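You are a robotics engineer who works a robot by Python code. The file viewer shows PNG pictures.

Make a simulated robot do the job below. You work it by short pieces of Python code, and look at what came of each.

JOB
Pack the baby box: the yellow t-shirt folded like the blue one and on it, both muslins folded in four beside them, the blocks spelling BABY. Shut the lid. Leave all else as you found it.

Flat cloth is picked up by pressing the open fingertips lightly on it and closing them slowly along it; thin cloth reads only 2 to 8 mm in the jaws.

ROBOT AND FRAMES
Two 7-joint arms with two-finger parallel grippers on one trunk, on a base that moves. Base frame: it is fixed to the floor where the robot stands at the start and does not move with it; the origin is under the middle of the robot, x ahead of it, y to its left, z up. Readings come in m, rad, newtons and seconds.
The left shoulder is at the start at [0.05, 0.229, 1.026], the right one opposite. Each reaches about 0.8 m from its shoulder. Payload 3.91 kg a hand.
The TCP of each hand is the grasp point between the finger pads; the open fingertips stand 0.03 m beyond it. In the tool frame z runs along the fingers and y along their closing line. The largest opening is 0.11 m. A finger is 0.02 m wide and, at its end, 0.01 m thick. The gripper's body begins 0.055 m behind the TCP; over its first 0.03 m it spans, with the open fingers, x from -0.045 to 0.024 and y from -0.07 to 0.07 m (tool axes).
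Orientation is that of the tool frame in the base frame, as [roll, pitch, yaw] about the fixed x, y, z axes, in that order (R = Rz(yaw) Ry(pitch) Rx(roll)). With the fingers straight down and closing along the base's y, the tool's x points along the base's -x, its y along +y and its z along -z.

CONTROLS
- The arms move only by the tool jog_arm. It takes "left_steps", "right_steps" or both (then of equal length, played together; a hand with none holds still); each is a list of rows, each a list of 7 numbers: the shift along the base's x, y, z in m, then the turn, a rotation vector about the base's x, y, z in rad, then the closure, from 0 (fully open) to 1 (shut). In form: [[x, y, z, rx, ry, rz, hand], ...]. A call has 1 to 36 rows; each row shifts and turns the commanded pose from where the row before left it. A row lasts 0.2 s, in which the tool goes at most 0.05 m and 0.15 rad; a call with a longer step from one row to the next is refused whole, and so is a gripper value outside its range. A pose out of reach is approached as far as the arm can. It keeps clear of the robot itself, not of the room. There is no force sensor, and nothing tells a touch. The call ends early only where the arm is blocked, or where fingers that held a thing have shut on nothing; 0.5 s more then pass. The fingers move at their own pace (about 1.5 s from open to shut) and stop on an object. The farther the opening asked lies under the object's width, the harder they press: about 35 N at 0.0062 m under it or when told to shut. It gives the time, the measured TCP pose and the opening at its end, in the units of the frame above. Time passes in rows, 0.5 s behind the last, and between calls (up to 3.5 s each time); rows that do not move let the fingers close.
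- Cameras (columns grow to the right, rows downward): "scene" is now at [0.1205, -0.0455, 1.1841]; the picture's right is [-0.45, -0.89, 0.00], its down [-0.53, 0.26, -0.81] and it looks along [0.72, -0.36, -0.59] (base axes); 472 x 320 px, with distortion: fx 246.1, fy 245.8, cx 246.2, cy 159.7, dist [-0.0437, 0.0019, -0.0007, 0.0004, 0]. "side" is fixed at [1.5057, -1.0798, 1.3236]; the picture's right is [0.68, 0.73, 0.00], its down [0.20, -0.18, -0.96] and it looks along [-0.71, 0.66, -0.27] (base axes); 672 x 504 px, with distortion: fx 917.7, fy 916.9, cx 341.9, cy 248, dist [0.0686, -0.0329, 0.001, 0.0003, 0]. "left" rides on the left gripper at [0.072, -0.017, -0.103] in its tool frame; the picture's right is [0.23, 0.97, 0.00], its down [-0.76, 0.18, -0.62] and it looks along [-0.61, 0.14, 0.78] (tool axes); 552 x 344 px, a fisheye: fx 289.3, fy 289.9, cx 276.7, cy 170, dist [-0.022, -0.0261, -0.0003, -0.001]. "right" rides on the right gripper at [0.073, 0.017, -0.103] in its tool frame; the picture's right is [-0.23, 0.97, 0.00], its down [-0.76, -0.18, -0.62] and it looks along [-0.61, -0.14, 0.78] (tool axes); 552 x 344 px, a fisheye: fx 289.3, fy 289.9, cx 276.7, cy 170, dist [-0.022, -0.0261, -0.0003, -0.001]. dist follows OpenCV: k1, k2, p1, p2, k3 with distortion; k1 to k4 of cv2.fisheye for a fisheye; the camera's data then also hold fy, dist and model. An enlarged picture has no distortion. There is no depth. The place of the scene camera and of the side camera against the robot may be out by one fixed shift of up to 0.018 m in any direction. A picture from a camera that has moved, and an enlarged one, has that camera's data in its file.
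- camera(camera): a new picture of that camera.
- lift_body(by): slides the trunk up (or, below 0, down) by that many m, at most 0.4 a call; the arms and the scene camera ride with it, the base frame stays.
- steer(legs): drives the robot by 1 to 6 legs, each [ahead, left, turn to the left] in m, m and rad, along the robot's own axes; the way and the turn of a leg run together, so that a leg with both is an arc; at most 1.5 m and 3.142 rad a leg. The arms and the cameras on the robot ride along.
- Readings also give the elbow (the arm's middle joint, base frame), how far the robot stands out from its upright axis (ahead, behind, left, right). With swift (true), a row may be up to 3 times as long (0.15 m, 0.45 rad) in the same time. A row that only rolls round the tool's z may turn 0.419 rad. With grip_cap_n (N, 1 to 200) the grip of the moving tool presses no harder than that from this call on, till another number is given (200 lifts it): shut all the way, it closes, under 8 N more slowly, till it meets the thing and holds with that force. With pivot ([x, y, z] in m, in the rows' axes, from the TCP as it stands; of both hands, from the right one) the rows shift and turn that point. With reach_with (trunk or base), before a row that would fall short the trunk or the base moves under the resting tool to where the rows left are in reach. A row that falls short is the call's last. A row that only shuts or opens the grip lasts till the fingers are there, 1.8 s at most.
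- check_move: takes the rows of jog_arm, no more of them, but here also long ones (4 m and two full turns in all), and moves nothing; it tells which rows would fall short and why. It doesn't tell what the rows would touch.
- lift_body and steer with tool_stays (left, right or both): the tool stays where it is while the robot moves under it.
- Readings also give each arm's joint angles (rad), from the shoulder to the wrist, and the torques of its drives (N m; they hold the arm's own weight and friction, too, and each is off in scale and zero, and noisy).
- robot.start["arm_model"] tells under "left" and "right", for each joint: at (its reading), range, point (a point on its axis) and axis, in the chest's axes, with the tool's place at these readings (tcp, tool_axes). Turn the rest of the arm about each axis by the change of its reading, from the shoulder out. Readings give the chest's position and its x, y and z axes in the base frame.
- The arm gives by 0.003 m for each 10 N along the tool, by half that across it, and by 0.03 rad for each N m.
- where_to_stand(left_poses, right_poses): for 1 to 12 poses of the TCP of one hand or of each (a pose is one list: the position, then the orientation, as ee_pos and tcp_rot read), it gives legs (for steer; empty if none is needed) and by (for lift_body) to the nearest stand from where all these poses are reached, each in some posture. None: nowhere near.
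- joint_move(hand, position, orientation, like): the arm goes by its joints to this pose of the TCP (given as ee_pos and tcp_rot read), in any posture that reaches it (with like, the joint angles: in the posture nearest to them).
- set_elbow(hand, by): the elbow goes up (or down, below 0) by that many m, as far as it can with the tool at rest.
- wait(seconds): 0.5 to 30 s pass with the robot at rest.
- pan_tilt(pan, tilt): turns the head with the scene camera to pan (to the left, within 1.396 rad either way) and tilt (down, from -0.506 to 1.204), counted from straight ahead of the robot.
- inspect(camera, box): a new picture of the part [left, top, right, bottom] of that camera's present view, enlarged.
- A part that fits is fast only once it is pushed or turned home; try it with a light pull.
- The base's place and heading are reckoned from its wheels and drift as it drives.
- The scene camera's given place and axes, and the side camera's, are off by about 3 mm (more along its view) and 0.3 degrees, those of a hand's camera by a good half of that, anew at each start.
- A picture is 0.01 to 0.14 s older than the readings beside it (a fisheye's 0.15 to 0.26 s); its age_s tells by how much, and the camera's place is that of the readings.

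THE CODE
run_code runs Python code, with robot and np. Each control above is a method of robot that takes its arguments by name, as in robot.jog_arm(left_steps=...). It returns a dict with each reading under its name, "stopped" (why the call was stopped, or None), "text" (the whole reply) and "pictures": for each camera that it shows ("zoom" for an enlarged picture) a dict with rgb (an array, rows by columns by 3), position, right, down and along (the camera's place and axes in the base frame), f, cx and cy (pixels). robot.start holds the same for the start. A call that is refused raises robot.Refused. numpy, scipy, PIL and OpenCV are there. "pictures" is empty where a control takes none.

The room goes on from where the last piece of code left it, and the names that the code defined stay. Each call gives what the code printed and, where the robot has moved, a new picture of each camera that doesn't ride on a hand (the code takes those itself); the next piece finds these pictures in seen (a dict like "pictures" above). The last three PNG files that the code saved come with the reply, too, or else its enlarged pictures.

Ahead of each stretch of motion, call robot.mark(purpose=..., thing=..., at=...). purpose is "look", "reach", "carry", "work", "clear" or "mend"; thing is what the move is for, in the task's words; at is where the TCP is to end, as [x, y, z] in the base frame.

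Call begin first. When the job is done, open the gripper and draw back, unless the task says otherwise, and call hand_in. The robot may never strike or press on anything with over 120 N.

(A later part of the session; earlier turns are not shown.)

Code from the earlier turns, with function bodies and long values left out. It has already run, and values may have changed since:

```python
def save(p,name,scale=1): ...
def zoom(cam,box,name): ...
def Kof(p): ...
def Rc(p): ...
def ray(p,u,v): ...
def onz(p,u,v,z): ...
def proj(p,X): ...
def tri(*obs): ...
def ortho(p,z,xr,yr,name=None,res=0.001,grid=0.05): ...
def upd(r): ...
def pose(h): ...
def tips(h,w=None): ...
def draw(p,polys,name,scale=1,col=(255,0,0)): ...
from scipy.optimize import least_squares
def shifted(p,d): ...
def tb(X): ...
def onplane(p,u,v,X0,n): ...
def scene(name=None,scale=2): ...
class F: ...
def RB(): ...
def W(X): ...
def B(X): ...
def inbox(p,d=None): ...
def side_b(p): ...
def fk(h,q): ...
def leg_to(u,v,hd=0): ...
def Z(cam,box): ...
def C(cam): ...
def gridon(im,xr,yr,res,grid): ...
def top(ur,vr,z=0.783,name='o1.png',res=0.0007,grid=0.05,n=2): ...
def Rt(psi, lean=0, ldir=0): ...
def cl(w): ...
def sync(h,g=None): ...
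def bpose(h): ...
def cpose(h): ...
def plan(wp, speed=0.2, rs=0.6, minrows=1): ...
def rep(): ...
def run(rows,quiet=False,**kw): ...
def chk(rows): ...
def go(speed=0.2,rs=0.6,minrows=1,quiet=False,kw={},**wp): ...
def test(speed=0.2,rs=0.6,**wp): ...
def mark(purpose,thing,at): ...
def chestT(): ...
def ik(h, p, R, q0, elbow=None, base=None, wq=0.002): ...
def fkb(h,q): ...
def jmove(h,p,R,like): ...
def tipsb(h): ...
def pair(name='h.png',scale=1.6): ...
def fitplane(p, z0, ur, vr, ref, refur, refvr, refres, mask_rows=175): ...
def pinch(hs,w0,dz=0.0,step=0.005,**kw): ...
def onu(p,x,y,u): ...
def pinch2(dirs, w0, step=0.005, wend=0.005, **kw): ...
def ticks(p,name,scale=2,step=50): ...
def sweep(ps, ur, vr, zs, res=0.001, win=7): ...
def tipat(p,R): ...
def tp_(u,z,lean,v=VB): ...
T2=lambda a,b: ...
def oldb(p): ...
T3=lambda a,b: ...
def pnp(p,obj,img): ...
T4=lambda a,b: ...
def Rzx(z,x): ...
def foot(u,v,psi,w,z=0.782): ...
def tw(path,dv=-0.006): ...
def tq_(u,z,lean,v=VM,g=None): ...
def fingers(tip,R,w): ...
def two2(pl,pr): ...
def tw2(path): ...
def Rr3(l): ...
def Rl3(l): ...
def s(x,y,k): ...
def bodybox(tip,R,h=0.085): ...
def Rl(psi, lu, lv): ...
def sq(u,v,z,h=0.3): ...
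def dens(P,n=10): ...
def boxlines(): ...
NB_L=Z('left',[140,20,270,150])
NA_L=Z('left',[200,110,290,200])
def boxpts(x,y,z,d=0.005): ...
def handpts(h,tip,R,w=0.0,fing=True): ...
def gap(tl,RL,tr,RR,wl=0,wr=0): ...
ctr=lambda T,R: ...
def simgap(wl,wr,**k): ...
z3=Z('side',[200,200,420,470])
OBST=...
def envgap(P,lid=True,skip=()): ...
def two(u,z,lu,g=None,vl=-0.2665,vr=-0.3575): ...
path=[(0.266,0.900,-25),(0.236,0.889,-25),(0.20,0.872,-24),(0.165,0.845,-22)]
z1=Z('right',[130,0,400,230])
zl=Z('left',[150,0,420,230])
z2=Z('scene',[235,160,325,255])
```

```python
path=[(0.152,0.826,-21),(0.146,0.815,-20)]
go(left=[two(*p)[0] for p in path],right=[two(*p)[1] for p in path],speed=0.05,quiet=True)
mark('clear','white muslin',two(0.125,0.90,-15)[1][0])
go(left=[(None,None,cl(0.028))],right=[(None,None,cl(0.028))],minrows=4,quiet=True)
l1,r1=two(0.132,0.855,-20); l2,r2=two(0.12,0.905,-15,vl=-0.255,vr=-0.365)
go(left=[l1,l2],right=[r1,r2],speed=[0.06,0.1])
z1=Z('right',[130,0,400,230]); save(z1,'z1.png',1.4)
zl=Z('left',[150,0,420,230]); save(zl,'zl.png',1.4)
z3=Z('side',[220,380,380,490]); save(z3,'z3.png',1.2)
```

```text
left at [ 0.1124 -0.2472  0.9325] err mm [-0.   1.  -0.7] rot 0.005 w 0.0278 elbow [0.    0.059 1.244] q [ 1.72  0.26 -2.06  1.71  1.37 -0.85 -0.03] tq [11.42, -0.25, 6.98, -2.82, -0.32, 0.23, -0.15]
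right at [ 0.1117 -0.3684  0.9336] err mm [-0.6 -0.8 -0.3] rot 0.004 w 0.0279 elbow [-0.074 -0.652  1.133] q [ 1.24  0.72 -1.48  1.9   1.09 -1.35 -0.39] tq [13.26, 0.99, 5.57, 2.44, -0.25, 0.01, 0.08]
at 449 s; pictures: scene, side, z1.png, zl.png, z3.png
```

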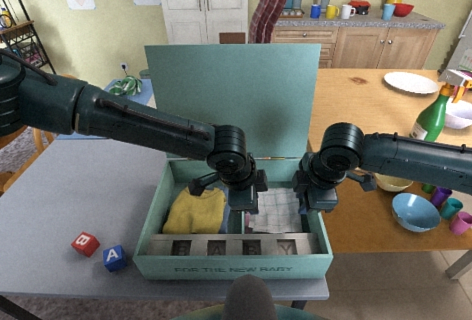

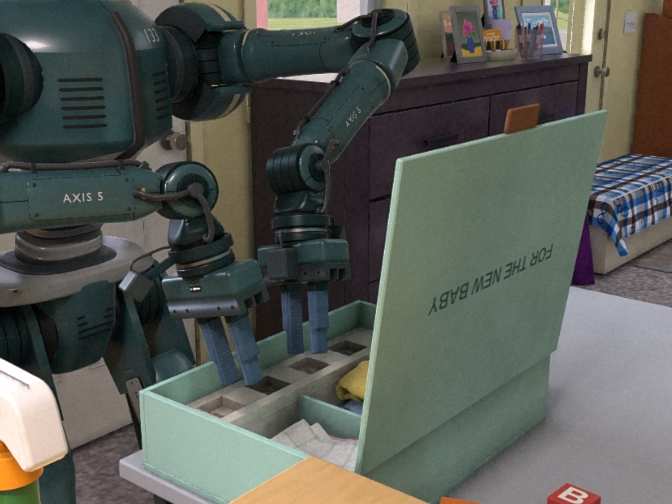

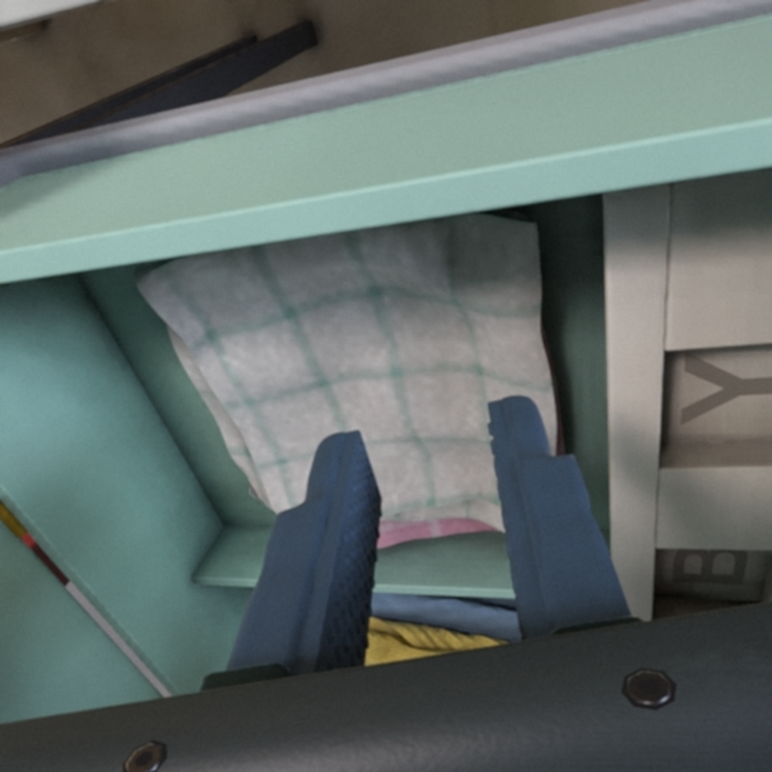

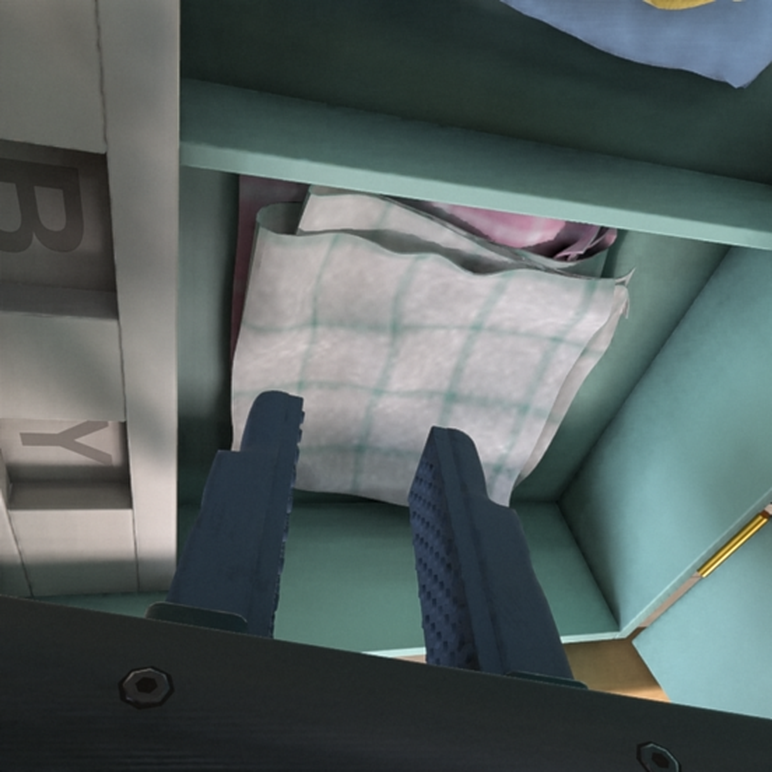

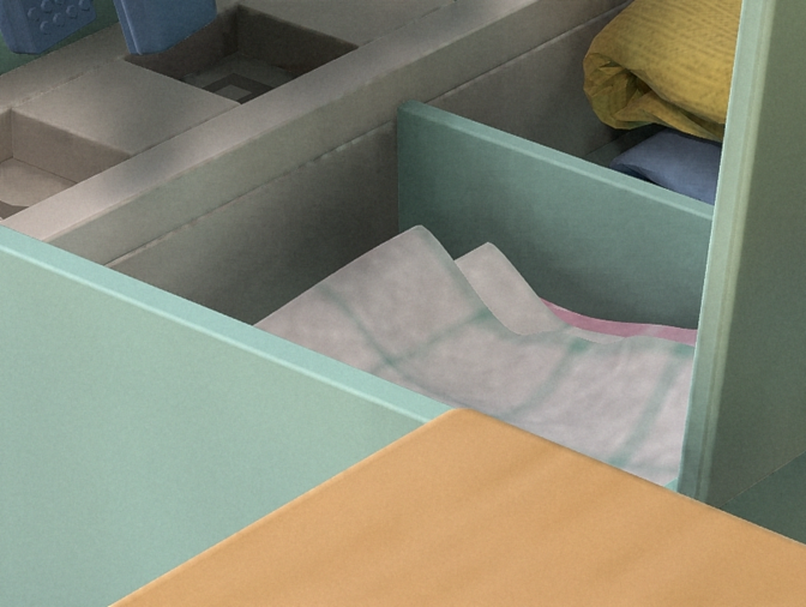

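```python
zl2=Z('left',[300,55,380,125]); save(zl2,'zl2.png',1.4)
z2=Z('scene',[240,175,315,245]); save(z2,'z2.png',2)
print('outer loop',tri((zl,*s(258,212,1.4)),(z3,*s(420,227,1.2))),'inner',tri((zl,*s(311,186,1.4)),(z3,*s(490,242,1.2))))
print('front right',tri((z1,*s(537,222,1.4)),(zl,*s(232,462,1.4))))
a=ortho(zl,0.803,(0.06,0.31),(-0.42,-0.20),None,0.0003,0); gridon(a,(0.06,0.31),(-0.42,-0.20),0.0003,0.02).save('o1.png')
```

```text
outer loop (array([ 0.1058, -0.2444,  0.8145]), [0.0006, 0.0006]) inner (array([ 0.1209, -0.2361,  0.812 ]), [0.0005, 0.0005])
front right (array([ 0.1088, -0.3746,  0.7867]), [0.0018, 0.0018])
at 449 s; pictures: zl2.png, z2.png, o1.png
```

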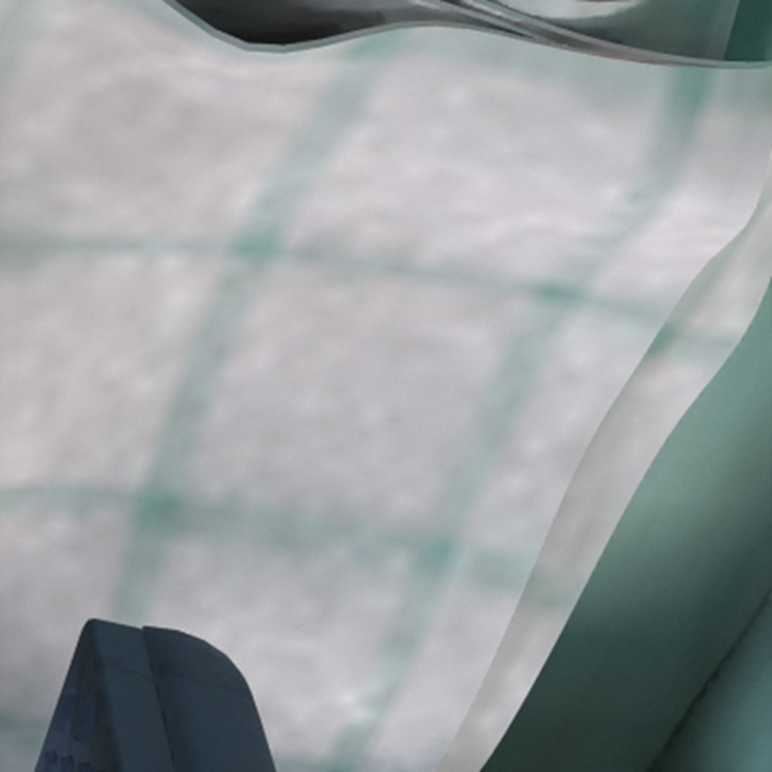

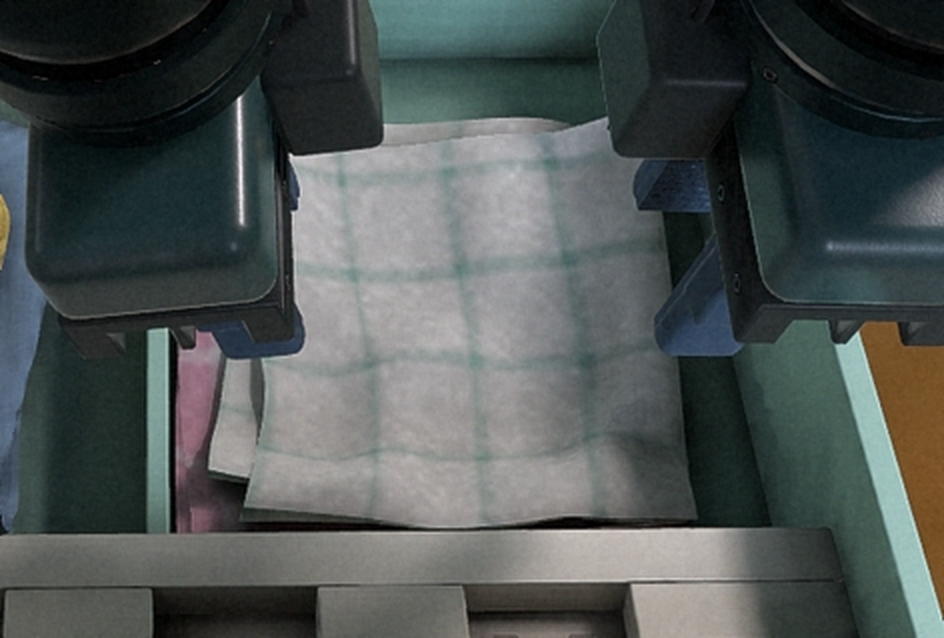

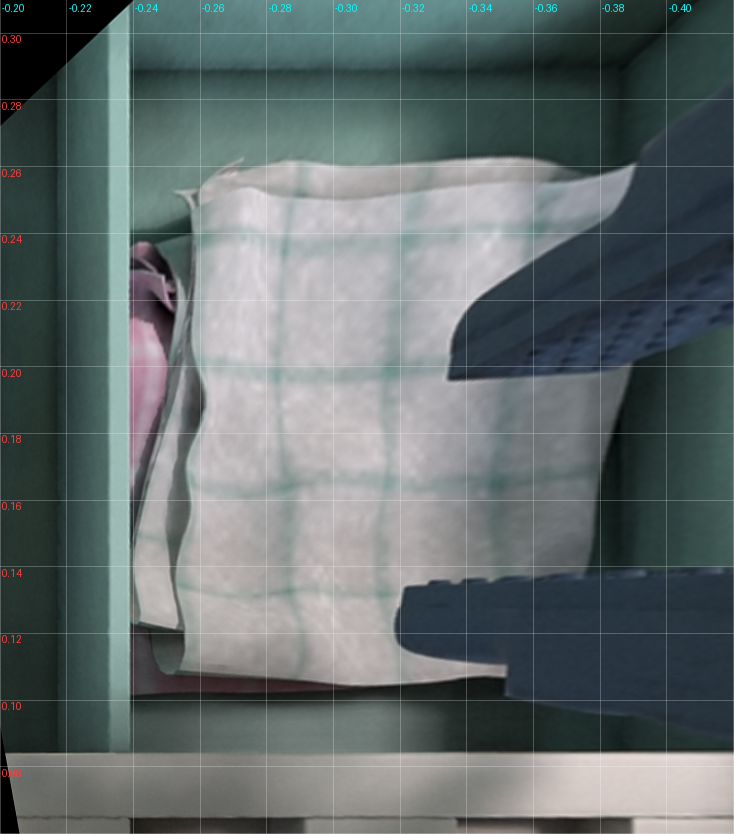

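```python
zl2=Z('left',[325,30,395,85]); save(zl2,'zl2.png',1.3)
save(NB_L,'nb.png',1.4); save(NA_L,'na.png',1.4)
```

```text
at 449 s; pictures: zl2.png, nb.png, na.png
```

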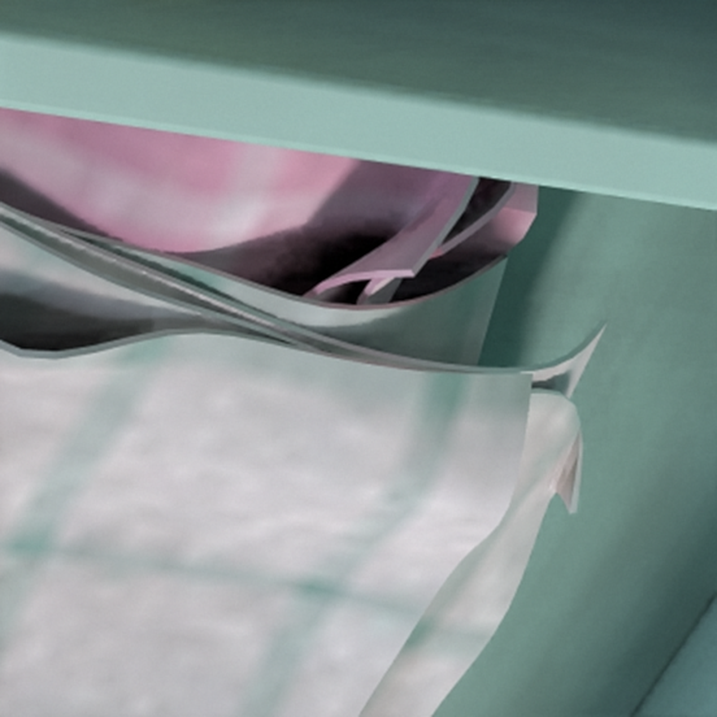

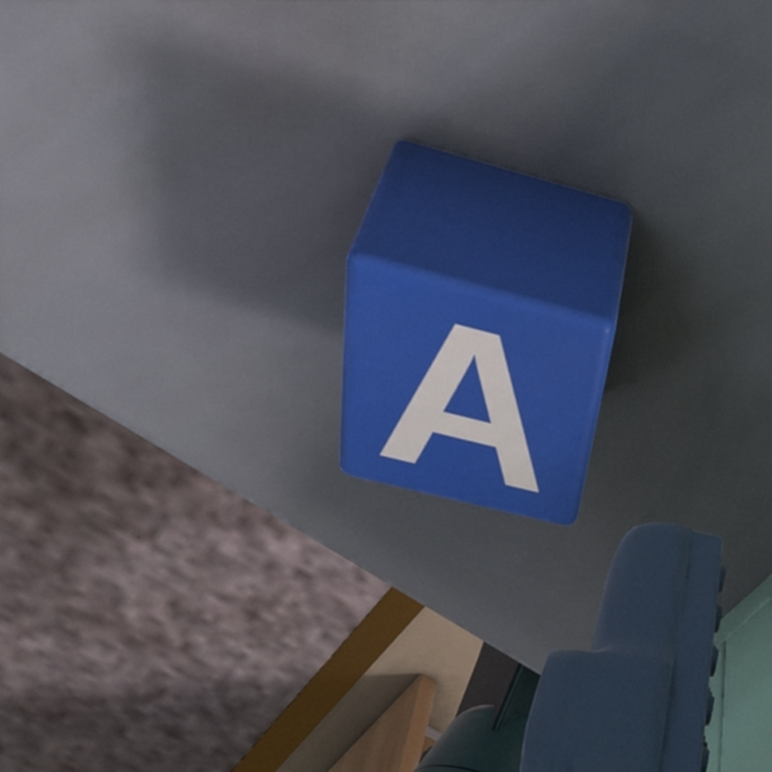

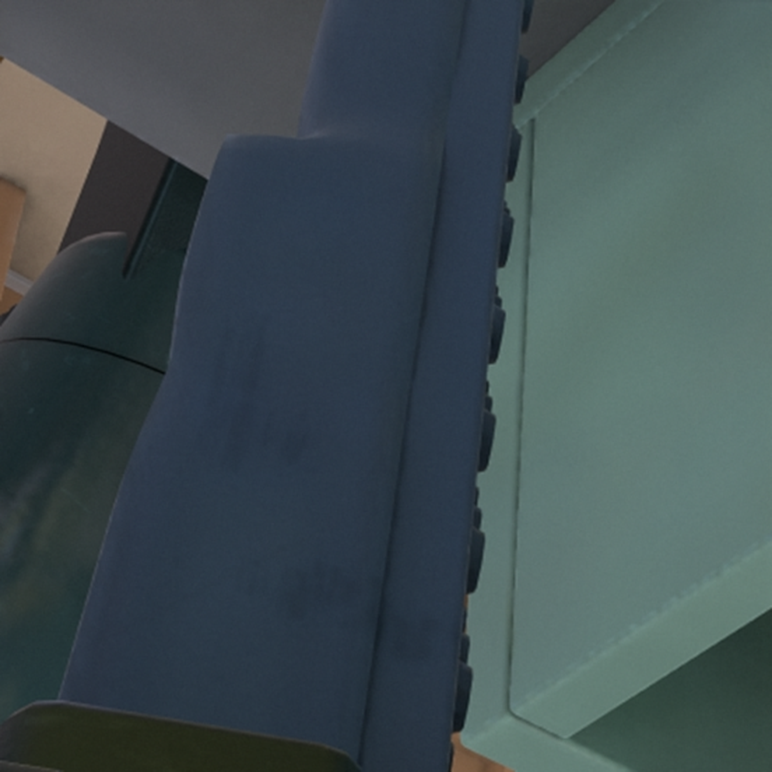

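```python
NB_S=Z('scene',[66,226,102,262]); NA_S=Z('scene',[96,240,132,276])
save(NB_S,'nb.png',2); save(NA_S,'na.png',2)
RS=Z('scene',[160,222,310,268]); save(RS,'rs.png',2.5)
```

```text
at 449 s; pictures: nb.png, na.png, rs.png
```

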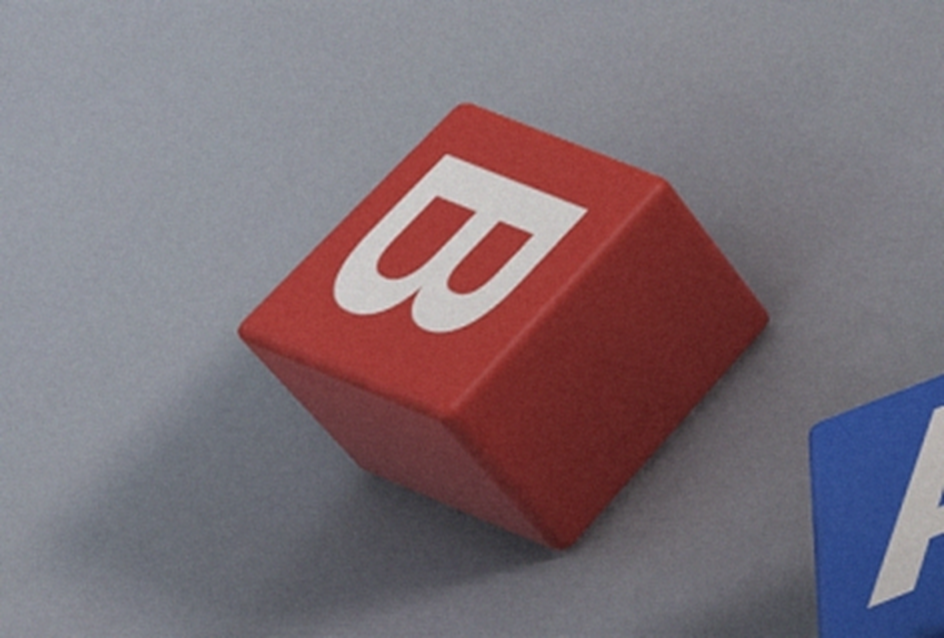

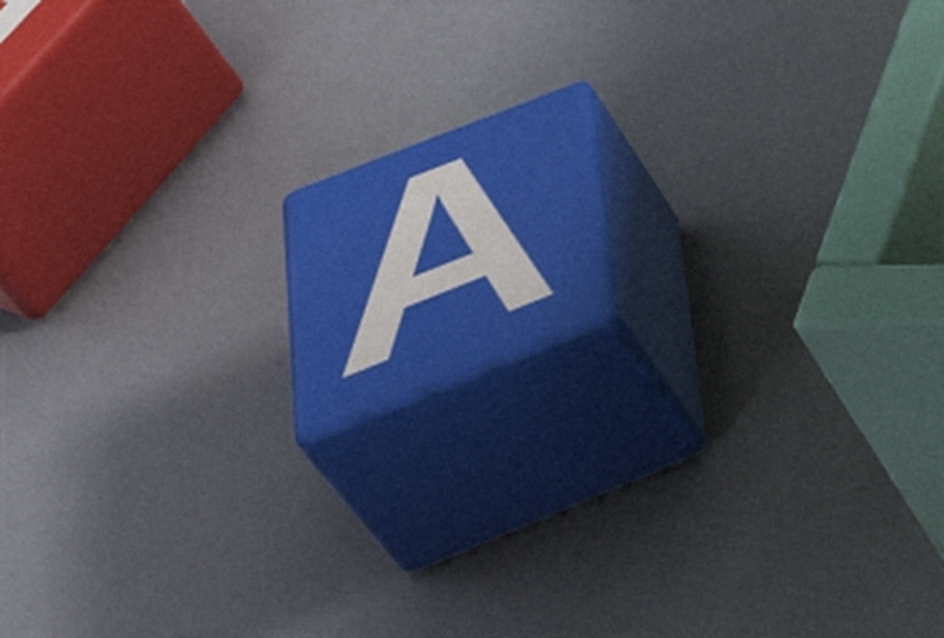

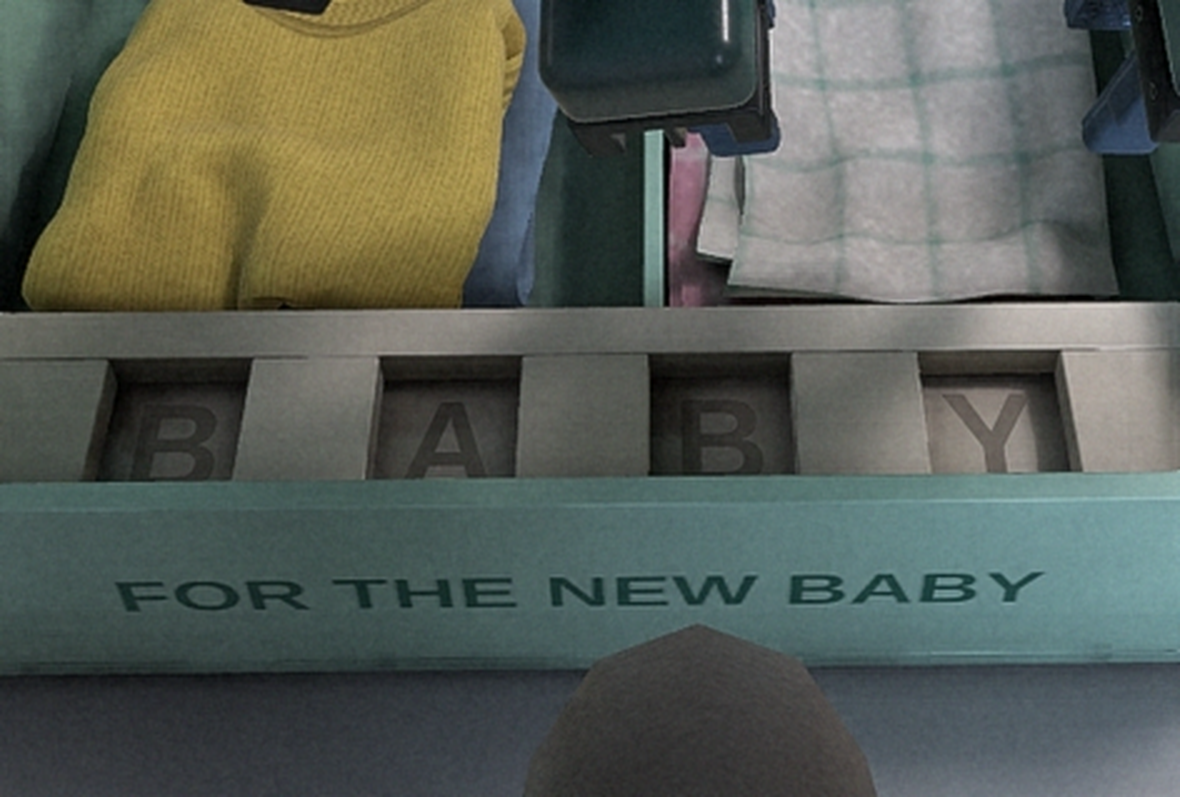

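```python
def cube(u,v,yaw,a,z0=0.78,h=None):
    # yaw: direction of the letter's top (deg). corners: 0 top-left,1 top-right,2 bottom-right,3 bottom-left of the letter; 4-7 below them
    t=np.radians(yaw); up=np.array([np.cos(t),np.sin(t),0]); lf=np.array([-np.sin(t),np.cos(t),0]); h=a if h is None else h
    c=[np.array([u,v,z0+zz])+a/2*(i*up+j*lf) for zz in(h,0) for i,j in[(1,1),(1,-1),(-1,-1),(-1,1)]]
    return np.array(c)
def cubelines(c): return [c[[0,1,2,3,0]],c[[4,5,6,7,4]]]+[c[[i,i+4]] for i in range(4)]
def fitcube(obs,x0,a=None):
    def f(x):
        c=cube(x[0],x[1],x[2],x[3] if a is None else a); e=[]
        for p,k,pts in obs:
            for i,xy in pts.items():
                o,d=ray(p,*s(*xy,k)); d=d/np.linalg.norm(d); e.append(np.cross(c[i]-o,d))
        return np.concatenate(e)*1000
    r=least_squares(f,x0,x_scale=[.001,.001,1,.001]); print(r.x.round(4),'rms mm',np.sqrt(np.mean(r.fun**2)*3).round(2)); return r.x
B1=fitcube([(NB_S,2,{3:(462,98),0:(669,179),1:(452,419),2:(235,331),4:(772,319),5:(564,553),6:(360,468)})],[0.08,0.17,-110,0.037])
A1=fitcube([(NA_S,2,{0:(283,196),1:(587,78),2:(615,322),3:(297,448),6:(708,450),7:(408,574)})],[0.045,0.075,25,0.037])
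A1l=fitcube([(NB_L,1.4,{0:(346,252),1:(613,326),2:(577,526),3:(338,471),4:(398,138),5:(635,205)})],[0.045,0.075,25,0.037])
sl=Z('left',[150,0,290,190]); save(sl,'sl.png',1.6)
sr=Z('right',[330,20,470,200]); save(sr,'sr.png',1.6)
```

```text
[ 7.650000e-02  1.685000e-01 -1.101895e+02  3.910000e-02] rms mm 0.39
[ 0.0404  0.0798 25.884   0.0391] rms mm 0.29
[ 0.0428  0.079  26.0066  0.0393] rms mm 0.48
at 449 s; pictures: sl.png, sr.png
```

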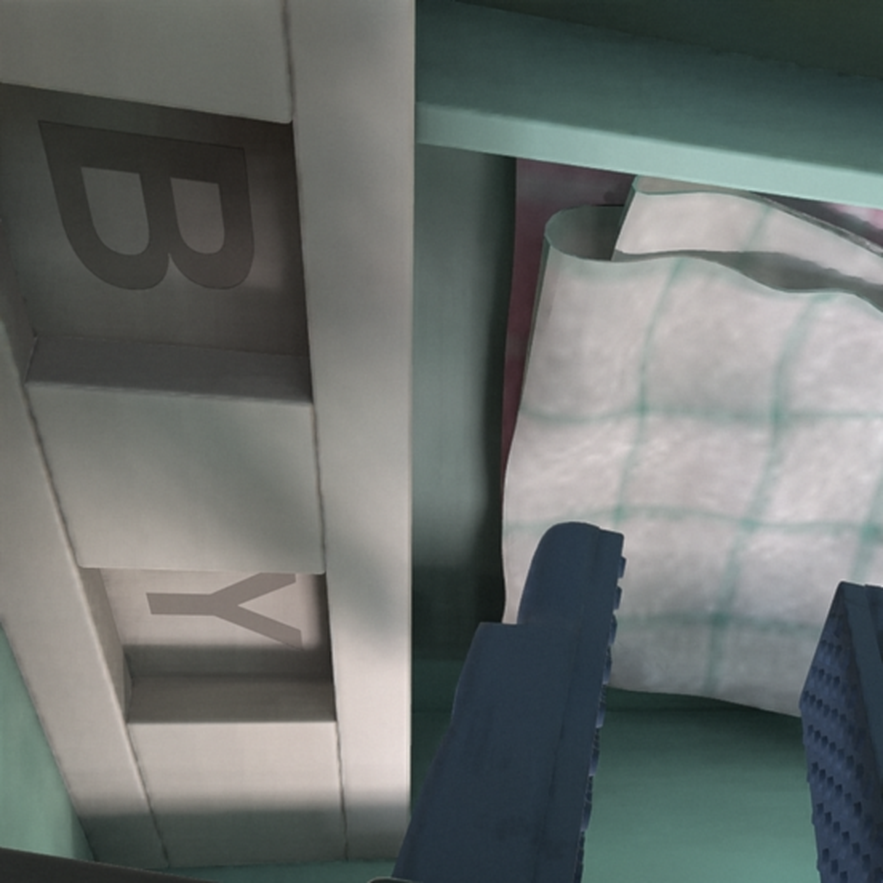

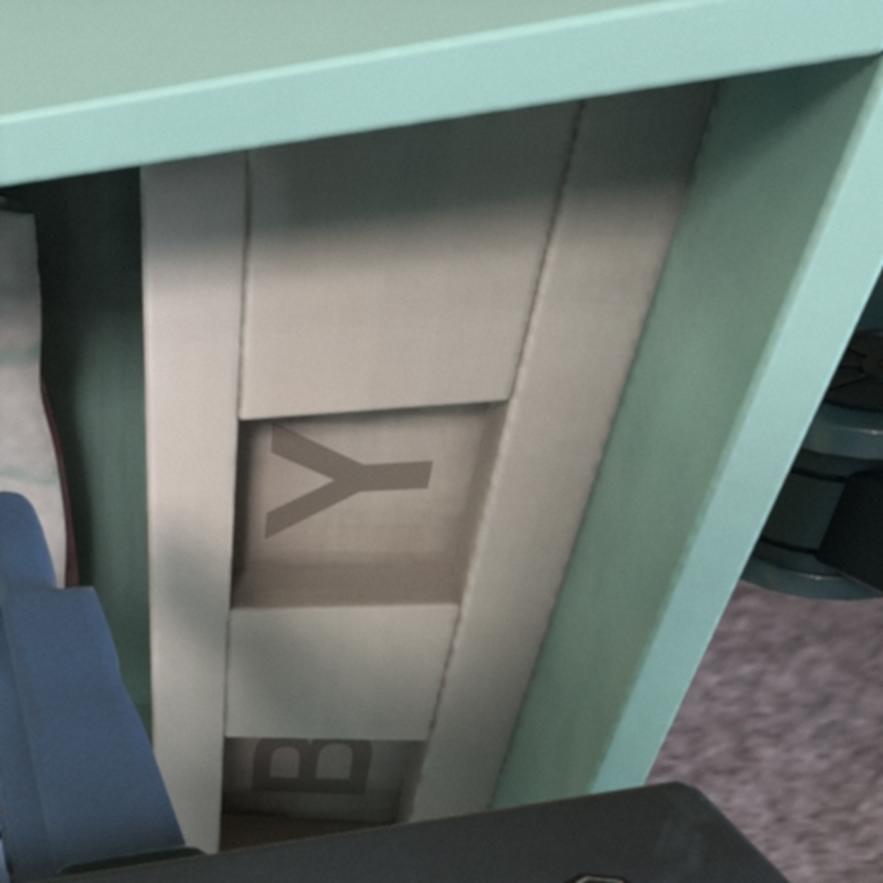

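```python
L_=lambda x,y:(sl,*s(x,y,1.6)); R_=lambda x,y:(sr,*s(x,y,1.6)); S_=lambda x,y:(RS,*s(x,y,2.5))
for n,o in dict(Ybl=(L_(325,573),R_(230,607)),Ybr=(L_(335,722),R_(239,420)),Yfl=(L_(78,567),R_(458,603)),Yfr=(L_(127,723),R_(510,400)),Bbr=(L_(313,403),R_(225,737)),Bfr=(L_(25,381),R_(428,741)),
   Ybl_ls=(L_(325,573),S_(918,352)),Bbl_ls=(L_(292,123),S_(648,353)),Ybr_rs=(R_(239,420),S_(1059,350))).items():
    X,e=tri(*o); print(n,X.round(4),e)
for zz in(0.845,0.85):
    print(zz,'scene',np.round([onz(*S_(*xy),zz)[:2] for xy in[(109,360),(253,358),(380,356),(522,355),(648,353),(791,352),(918,352),(1059,350)]],4).tolist())
    print(zz,'left',np.round([onz(*L_(*xy),zz)[:2] for xy in[(292,123),(313,403),(25,381),(325,573),(335,722),(78,567),(127,723)]],4).tolist())
    print(zz,'right',np.round([onz(*R_(*xy),zz)[:2] for xy in[(225,737),(428,741),(230,607),(239,420),(458,603),(510,400)]],4).tolist())
# socket floor: corner below B front-right (left cam 36,338) and Y front-right (132,677)
for a,b in(((25,381),(36,338)),((127,723),(132,677))):
    T_=onz(*L_(*a),0.85); o,d=ray(*L_(*b)); t=((T_-o)[:2]@d[:2])/(d[:2]@d[:2]); print('floor',o+t*d)
```

```text
Ybl [ 0.0665 -0.3066  0.8367] [0.0002, 0.0002]
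Ybr [ 0.0661 -0.3502  0.8377] [0.0002, 0.0002]
Yfl [ 0.0238 -0.3062  0.8375] [0.0004, 0.0004]
Yfr [ 0.0234 -0.3496  0.838 ] [0.0006, 0.0006]
Bbr [ 0.0668 -0.2684  0.8371] [0.0004, 0.0004]
Bfr [ 0.0242 -0.2678  0.8377] [0.0003, 0.0003]
Ybl_ls [ 0.0666 -0.3039  0.8398] [0.0001, 0.0001]
Bbl_ls [ 0.0666 -0.2232  0.8406] [0.0001, 0.0001]
Ybr_rs [ 0.0672 -0.348   0.8363] [0.0019, 0.0019]
0.845 scene [[0.0633, -0.0645], [0.0635, -0.1068], [0.0638, -0.1442], [0.0637, -0.1861], [0.064, -0.2234], [0.0639, -0.2657], [0.0636, -0.3032], [0.0638, -0.3451]]
0.845 left [[0.0667, -0.2212], [0.0668, -0.2631], [0.0261, -0.263], [0.0667, -0.2992], [0.0666, -0.3418], [0.0257, -0.2995], [0.026, -0.3415]]
0.845 right [[0.0673, -0.2761], [0.0263, -0.2752], [0.0669, -0.3131], [0.066, -0.3541], [0.026, -0.3121], [0.0246, -0.3533]]
0.85 scene [[0.0603, -0.0661], [0.0606, -0.108], [0.0609, -0.1451], [0.0608, -0.1866], [0.0611, -0.2234], [0.061, -0.2653], [0.0606, -0.3025], [0.0609, -0.3439]]
0.85 left [[0.0669, -0.2192], [0.067, -0.2597], [0.0275, -0.2596], [0.067, -0.2947], [0.0668, -0.336], [0.0271, -0.295], [0.0275, -0.3357]]
0.85 right [[0.0674, -0.2811], [0.0275, -0.2801], [0.0669, -0.317], [0.0661, -0.3569], [0.0273, -0.316], [0.0259, -0.3561]]
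floor [ 0.02746294 -0.25957689  0.8387862 ]
floor [ 0.02728848 -0.33564855  0.83751252]
at 449 s; pictures: none, as the robot has not moved
```

```python
OBST['rail']=((.008,.082),(-.402,-.008),(.78,.840))
SOCK=[np.array((0.0452,v)) for v in(-0.083,-0.1642,-0.2457,-0.327)]
def sockl(i,z=0.839,a=0.043):
    return cube(*SOCK[i],0,a,z-a)[[0,1,2,3,0]]
RB1=Rt(B1[2]+180); PB=np.array((B1[0]+0.001,B1[1],0.830))
wl=[((0.10,-0.12,0.965),Rl(84,-6,7),cl(0.045)),((0.085,0.08,0.955),Rt(73),cl(0.062)),(PB+[0,0,0.055],RB1,None)]
t=test(left=wl+[(PB,RB1,None),(PB+[0,0,0.1],Rt(90),None),((*SOCK[0],0.92),Rt(180),None),((*SOCK[0],0.877),Rt(180),None)])
mark('reach','red B block (near)',PB)
if 'every row' in t: go(left=wl,speed=[0.2,0.25,0.18])
zl=Z('left',[190,10,340,170]); draw(zl,cubelines(cube(*B1))+fingers(PB-[0,0,.03],RB1,0.062),'zl.png',1.5)
```

```text
30 rows: every row is in reach
left at [0.0776 0.1697 0.8845] err mm [ 0.2  1.2 -0.5] rot 0.004 w 0.0607 elbow [-0.168  0.277  1.212] q [ 1.7   1.18 -2.16  1.68  1.57 -1.1  -1.44] tq [8.77, -1.63, 6.48, -1.05, -0.16, -0.07, -0.14]
right at [ 0.1116 -0.3682  0.9334] err mm [-0.6 -0.6 -0.5] rot 0.004 w 0.0279 elbow [-0.074 -0.652  1.13 ] q [ 1.25  0.72 -1.47  1.9   1.1  -1.36 -0.39] tq [13.51, 1.32, 5.52, 2.53, -0.17, 0.1, 0.11]
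at 452 s; pictures: scene, side, zl.png
```

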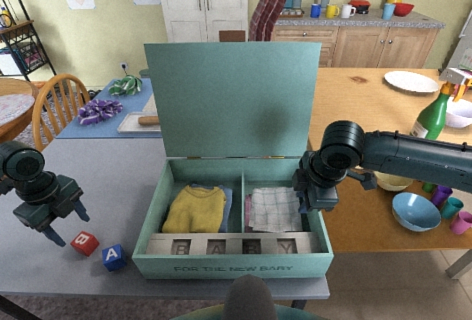

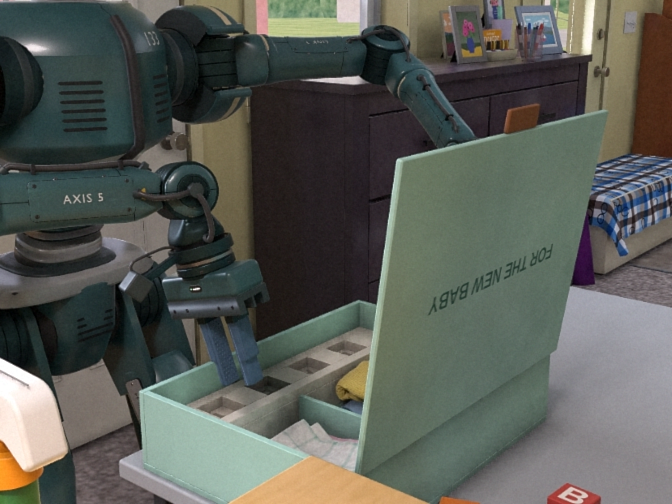

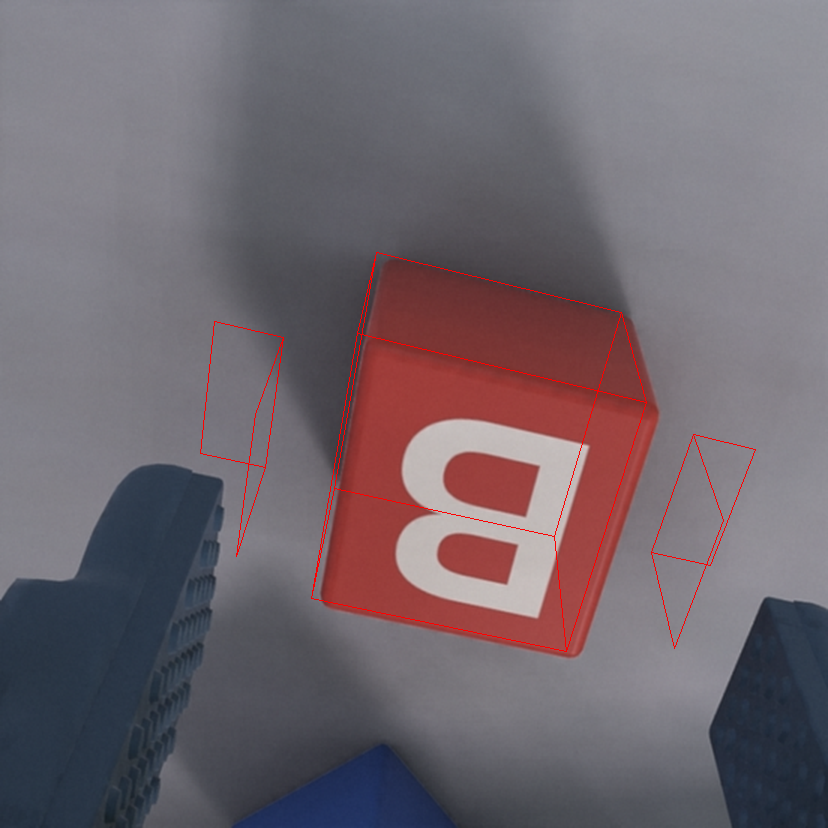

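```python
PB=np.array((0.0778,0.1678,0.830))
go(left=[(PB,RB1,None)],speed=0.1,quiet=True)
go(left=[(None,None,cl(0.028))],minrows=4)
mark('carry','red B block to the first socket',(*SOCK[0],0.877))
go(left=[(PB+[-0.002,-0.004,0.06],Rt(80),None),((0.06,0.07,0.952),Rt(125),None),((0.047,-0.055,0.952),Rt(172),None),((*SOCK[0],0.905),Rt(180),None)],speed=[0.15,0.2,0.2,0.1],rs=0.7)
zl=Z('left',[170,0,380,200]); draw(zl,cubelines(cube(*SOCK[0],0,0.039,0.855))+[sockl(0)],'zl.png',1.6)
z2=Z('scene',[155,205,215,265]); draw(z2,cubelines(cube(*SOCK[0],0,0.039,0.855))+[sockl(0)],'z2.png',2)
z3=Z('side',[310,290,380,370]); draw(z3,cubelines(cube(*SOCK[0],0,0.039,0.855))+[sockl(0)],'z3.png',1.4)
```

```text
left at [0.078  0.1687 0.8294] err mm [ 0.2  0.9 -0.6] rot 0.004 w 0.0389 elbow [-0.151  0.267  1.188] q [ 1.52  1.12 -2.12  1.58  1.54 -0.98 -1.43] tq [8.36, 0.35, 5.93, -1.41, -0.16, 0.02, -0.19]
right at [ 0.1117 -0.3681  0.9334] err mm [-0.6 -0.5 -0.5] rot 0.004 w 0.0279 elbow [-0.074 -0.652  1.13 ] q [ 1.25  0.72 -1.47  1.9   1.1  -1.36 -0.39] tq [13.47, 1.47, 5.61, 2.23, -0.22, 0.07, 0.1]
left at [ 0.0458 -0.0821  0.905 ] err mm [0.6 0.9 0. ] rot 0.005 w 0.0389 elbow [-0.051  0.179  1.208] q [ 1.61  0.7  -1.99  1.96  1.45 -1.2   1.28] tq [9.72, 0.31, 6.34, -1.21, -0.19, 0.15, -0.28]
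right at [ 0.1116 -0.3681  0.9334] err mm [-0.7 -0.5 -0.5] rot 0.004 w 0.0279 elbow [-0.074 -0.652  1.13 ] q [ 1.25  0.72 -1.47  1.9   1.1  -1.36 -0.39] tq [12.97, 1.44, 5.64, 2.38, -0.22, 0.18, 0.08]
at 458 s; pictures: scene, side, zl.png, z2.png, z3.png
```

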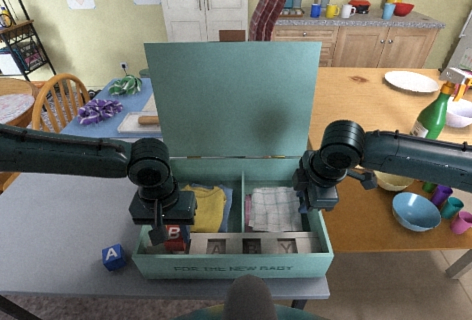

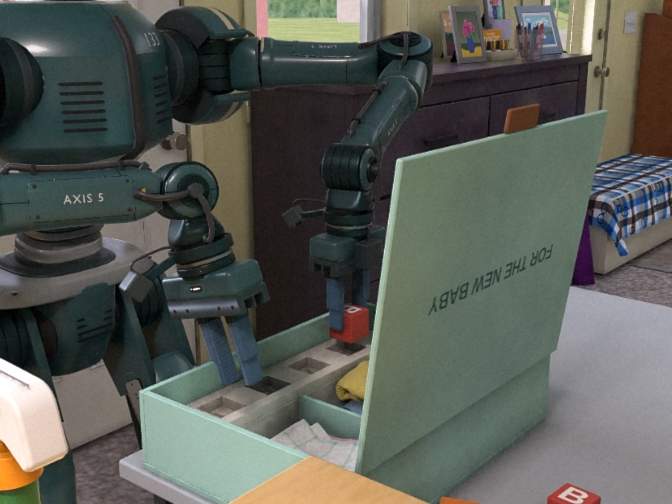

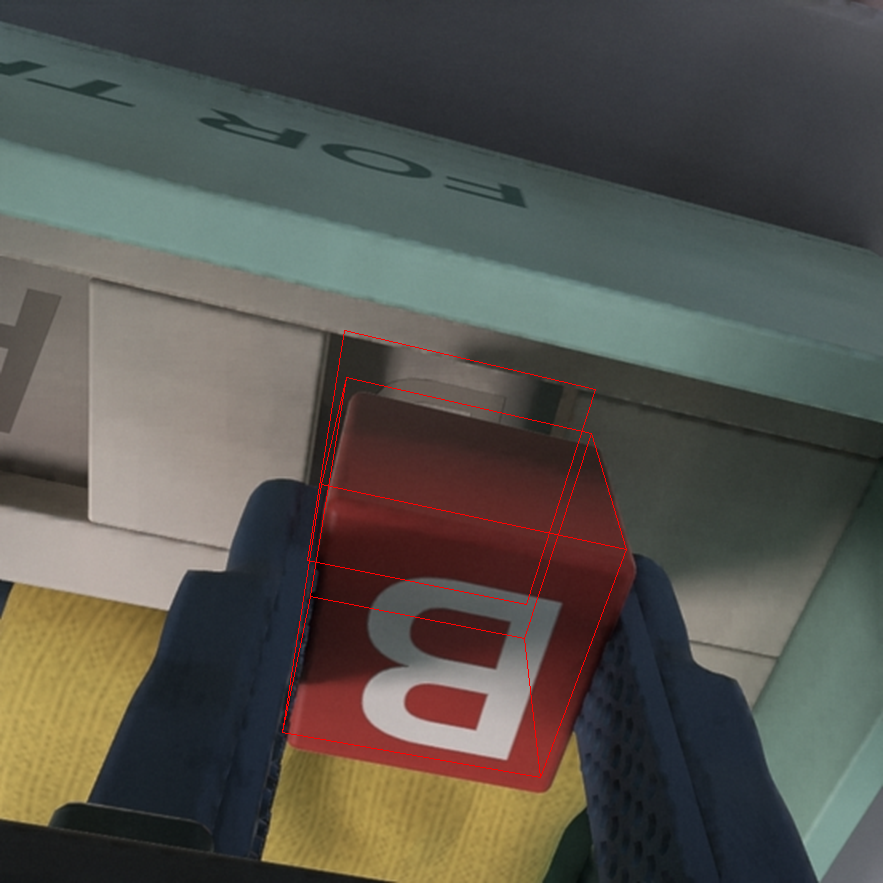

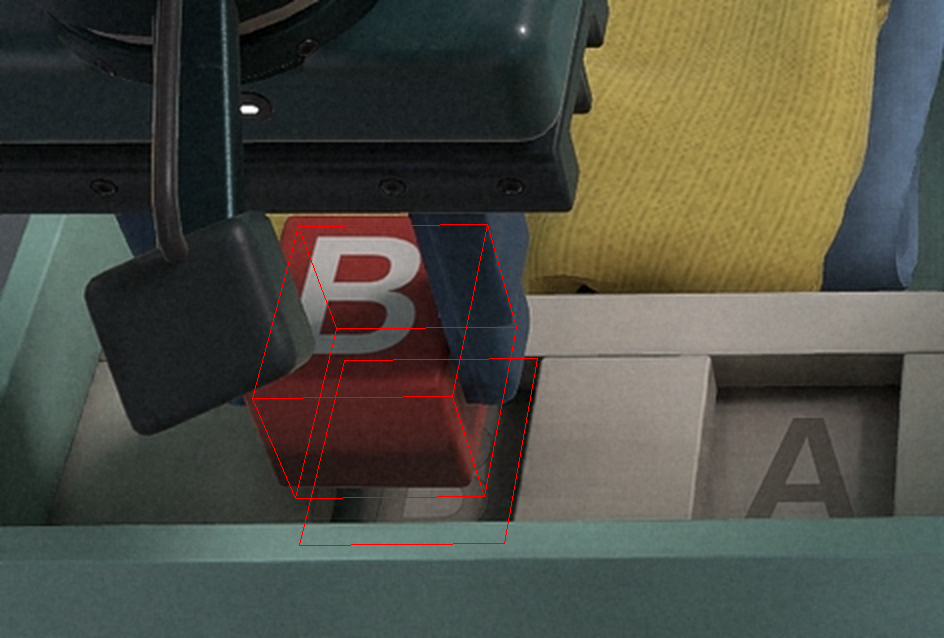

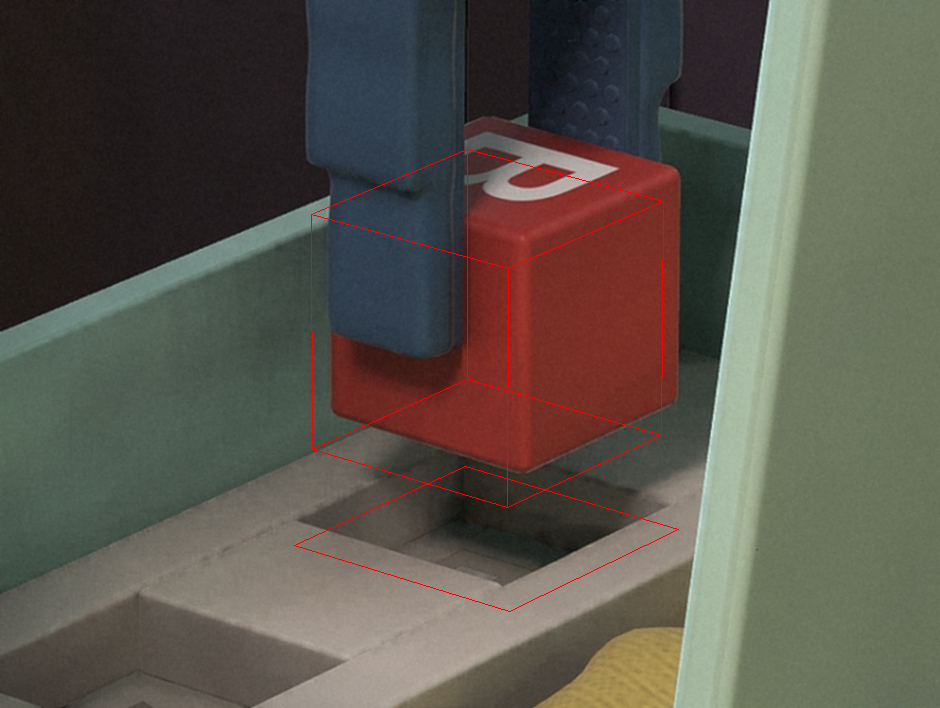

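```python
def fitheld(obs,x0,a=0.0395,z0=None):
    def f(x):
        c=cube(x[0],x[1],x[2],a,x[3] if z0 is None else z0); e=[]
        for p,k,pts in obs:
            for i,xy in pts.items():
                o,d=ray(p,*s(*xy,k)); d=d/np.linalg.norm(d); e.append(np.cross(c[i]-o,d))
        return np.concatenate(e)*1000
    r=least_squares(f,x0,x_scale=[.001,.001,1,.001]); print('  ',r.x.round(4),'rms',np.sqrt(np.mean(r.fun**2)*3).round(2)); return r.x
def fitsock(obs,x0,z=0.839): return fitheld(obs,[*x0,0,0],0.043,z-0.043)
print('left'); b=fitheld([(zl,1.6,{2:(329,497),3:(638,566),0:(548,794),1:(286,747),6:(352,391),7:(595,443)})],[*SOCK[0],0,0.855])
k=fitsock([(zl,1.6,{2:(326,333),3:(577,390)})],SOCK[0])
print([onz(zl,*s(*xy,1.6),0.839).round(4) for xy in[(91,279),(88,520),(326,333),(577,390),(778,657)]])
print('scene'); fitheld([(z2,2,{0:(283,216),7:(281,487),6:(470,486),2:(440,390)})],[*SOCK[0],0,0.855],z0=0.8555)
print([onz(z2,*s(*xy,2),0.839).round(4) for xy in[(544,356),(515,520),(327,522),(710,355)]])
print('side'); fitheld([(z3,1.4,{6:(331,415),5:(522,474),4:(679,404),1:(523,236),0:(681,170)})],[*SOCK[0],0,0.855],z0=0.8555+0.004)
fitsock([(z3,1.4,{2:(297,520),1:(505,586),0:(668,507)})],SOCK[0],0.843)
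```

```text
left
   [ 0.0467 -0.0817 -0.0642  0.8557] rms 0.36
   [ 0.0461 -0.0858  0.3709  0.    ] rms 0.08
[array([ 0.0249, -0.1448,  0.839 ]), array([ 0.0674, -0.1451,  0.839 ]), array([ 0.0248, -0.1073,  0.839 ]), array([ 0.0245, -0.0645,  0.839 ]), array([ 0.0671, -0.0083,  0.839 ])]
scene
   [ 0.0472 -0.0799 -0.0781  0.855 ] rms 0.55
[array([ 0.0673, -0.1058,  0.839 ]), array([ 0.029 , -0.1058,  0.839 ]), array([ 0.0289, -0.0661,  0.839 ]), array([ 0.0672, -0.1427,  0.839 ])]
side
   [ 0.0459 -0.0796 -1.1344  0.855 ] rms 0.45
   [ 0.0444 -0.0831  0.0331  0.    ] rms 0.85
at 458 s; pictures: none, as the robot has not moved
```

```python
pS=SOCK[0]+[-0.001,-0.0043]
go(left=[((*pS,0.896),Rt(180.3),None),((*pS,0.8775),None,None)],speed=[0.03,0.03])
z3=Z('side',[310,305,380,375]); save(z3,'z3.png',1.2)
zl=Z('left',[170,0,380,200]); save(zl,'zl.png',1.3)
```

```text
left at [ 0.0444 -0.0863  0.8767] err mm [ 0.2  1.  -0.8] rot 0.003 w 0.0389 elbow [-0.044  0.17   1.195] q [ 1.56  0.66 -2.03  1.92  1.4  -1.14  1.31] tq [10.57, 0.07, 6.02, -0.63, -0.2, 0.1, -0.21]
right at [ 0.1117 -0.3681  0.9334] err mm [-0.6 -0.5 -0.5] rot 0.004 w 0.0279 elbow [-0.074 -0.652  1.13 ] q [ 1.25  0.72 -1.47  1.9   1.1  -1.35 -0.39] tq [13.32, 0.86, 5.36, 2.26, -0.2, 0.12, 0.1]
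at 460 s; pictures: scene, side, z3.png, zl.png
```

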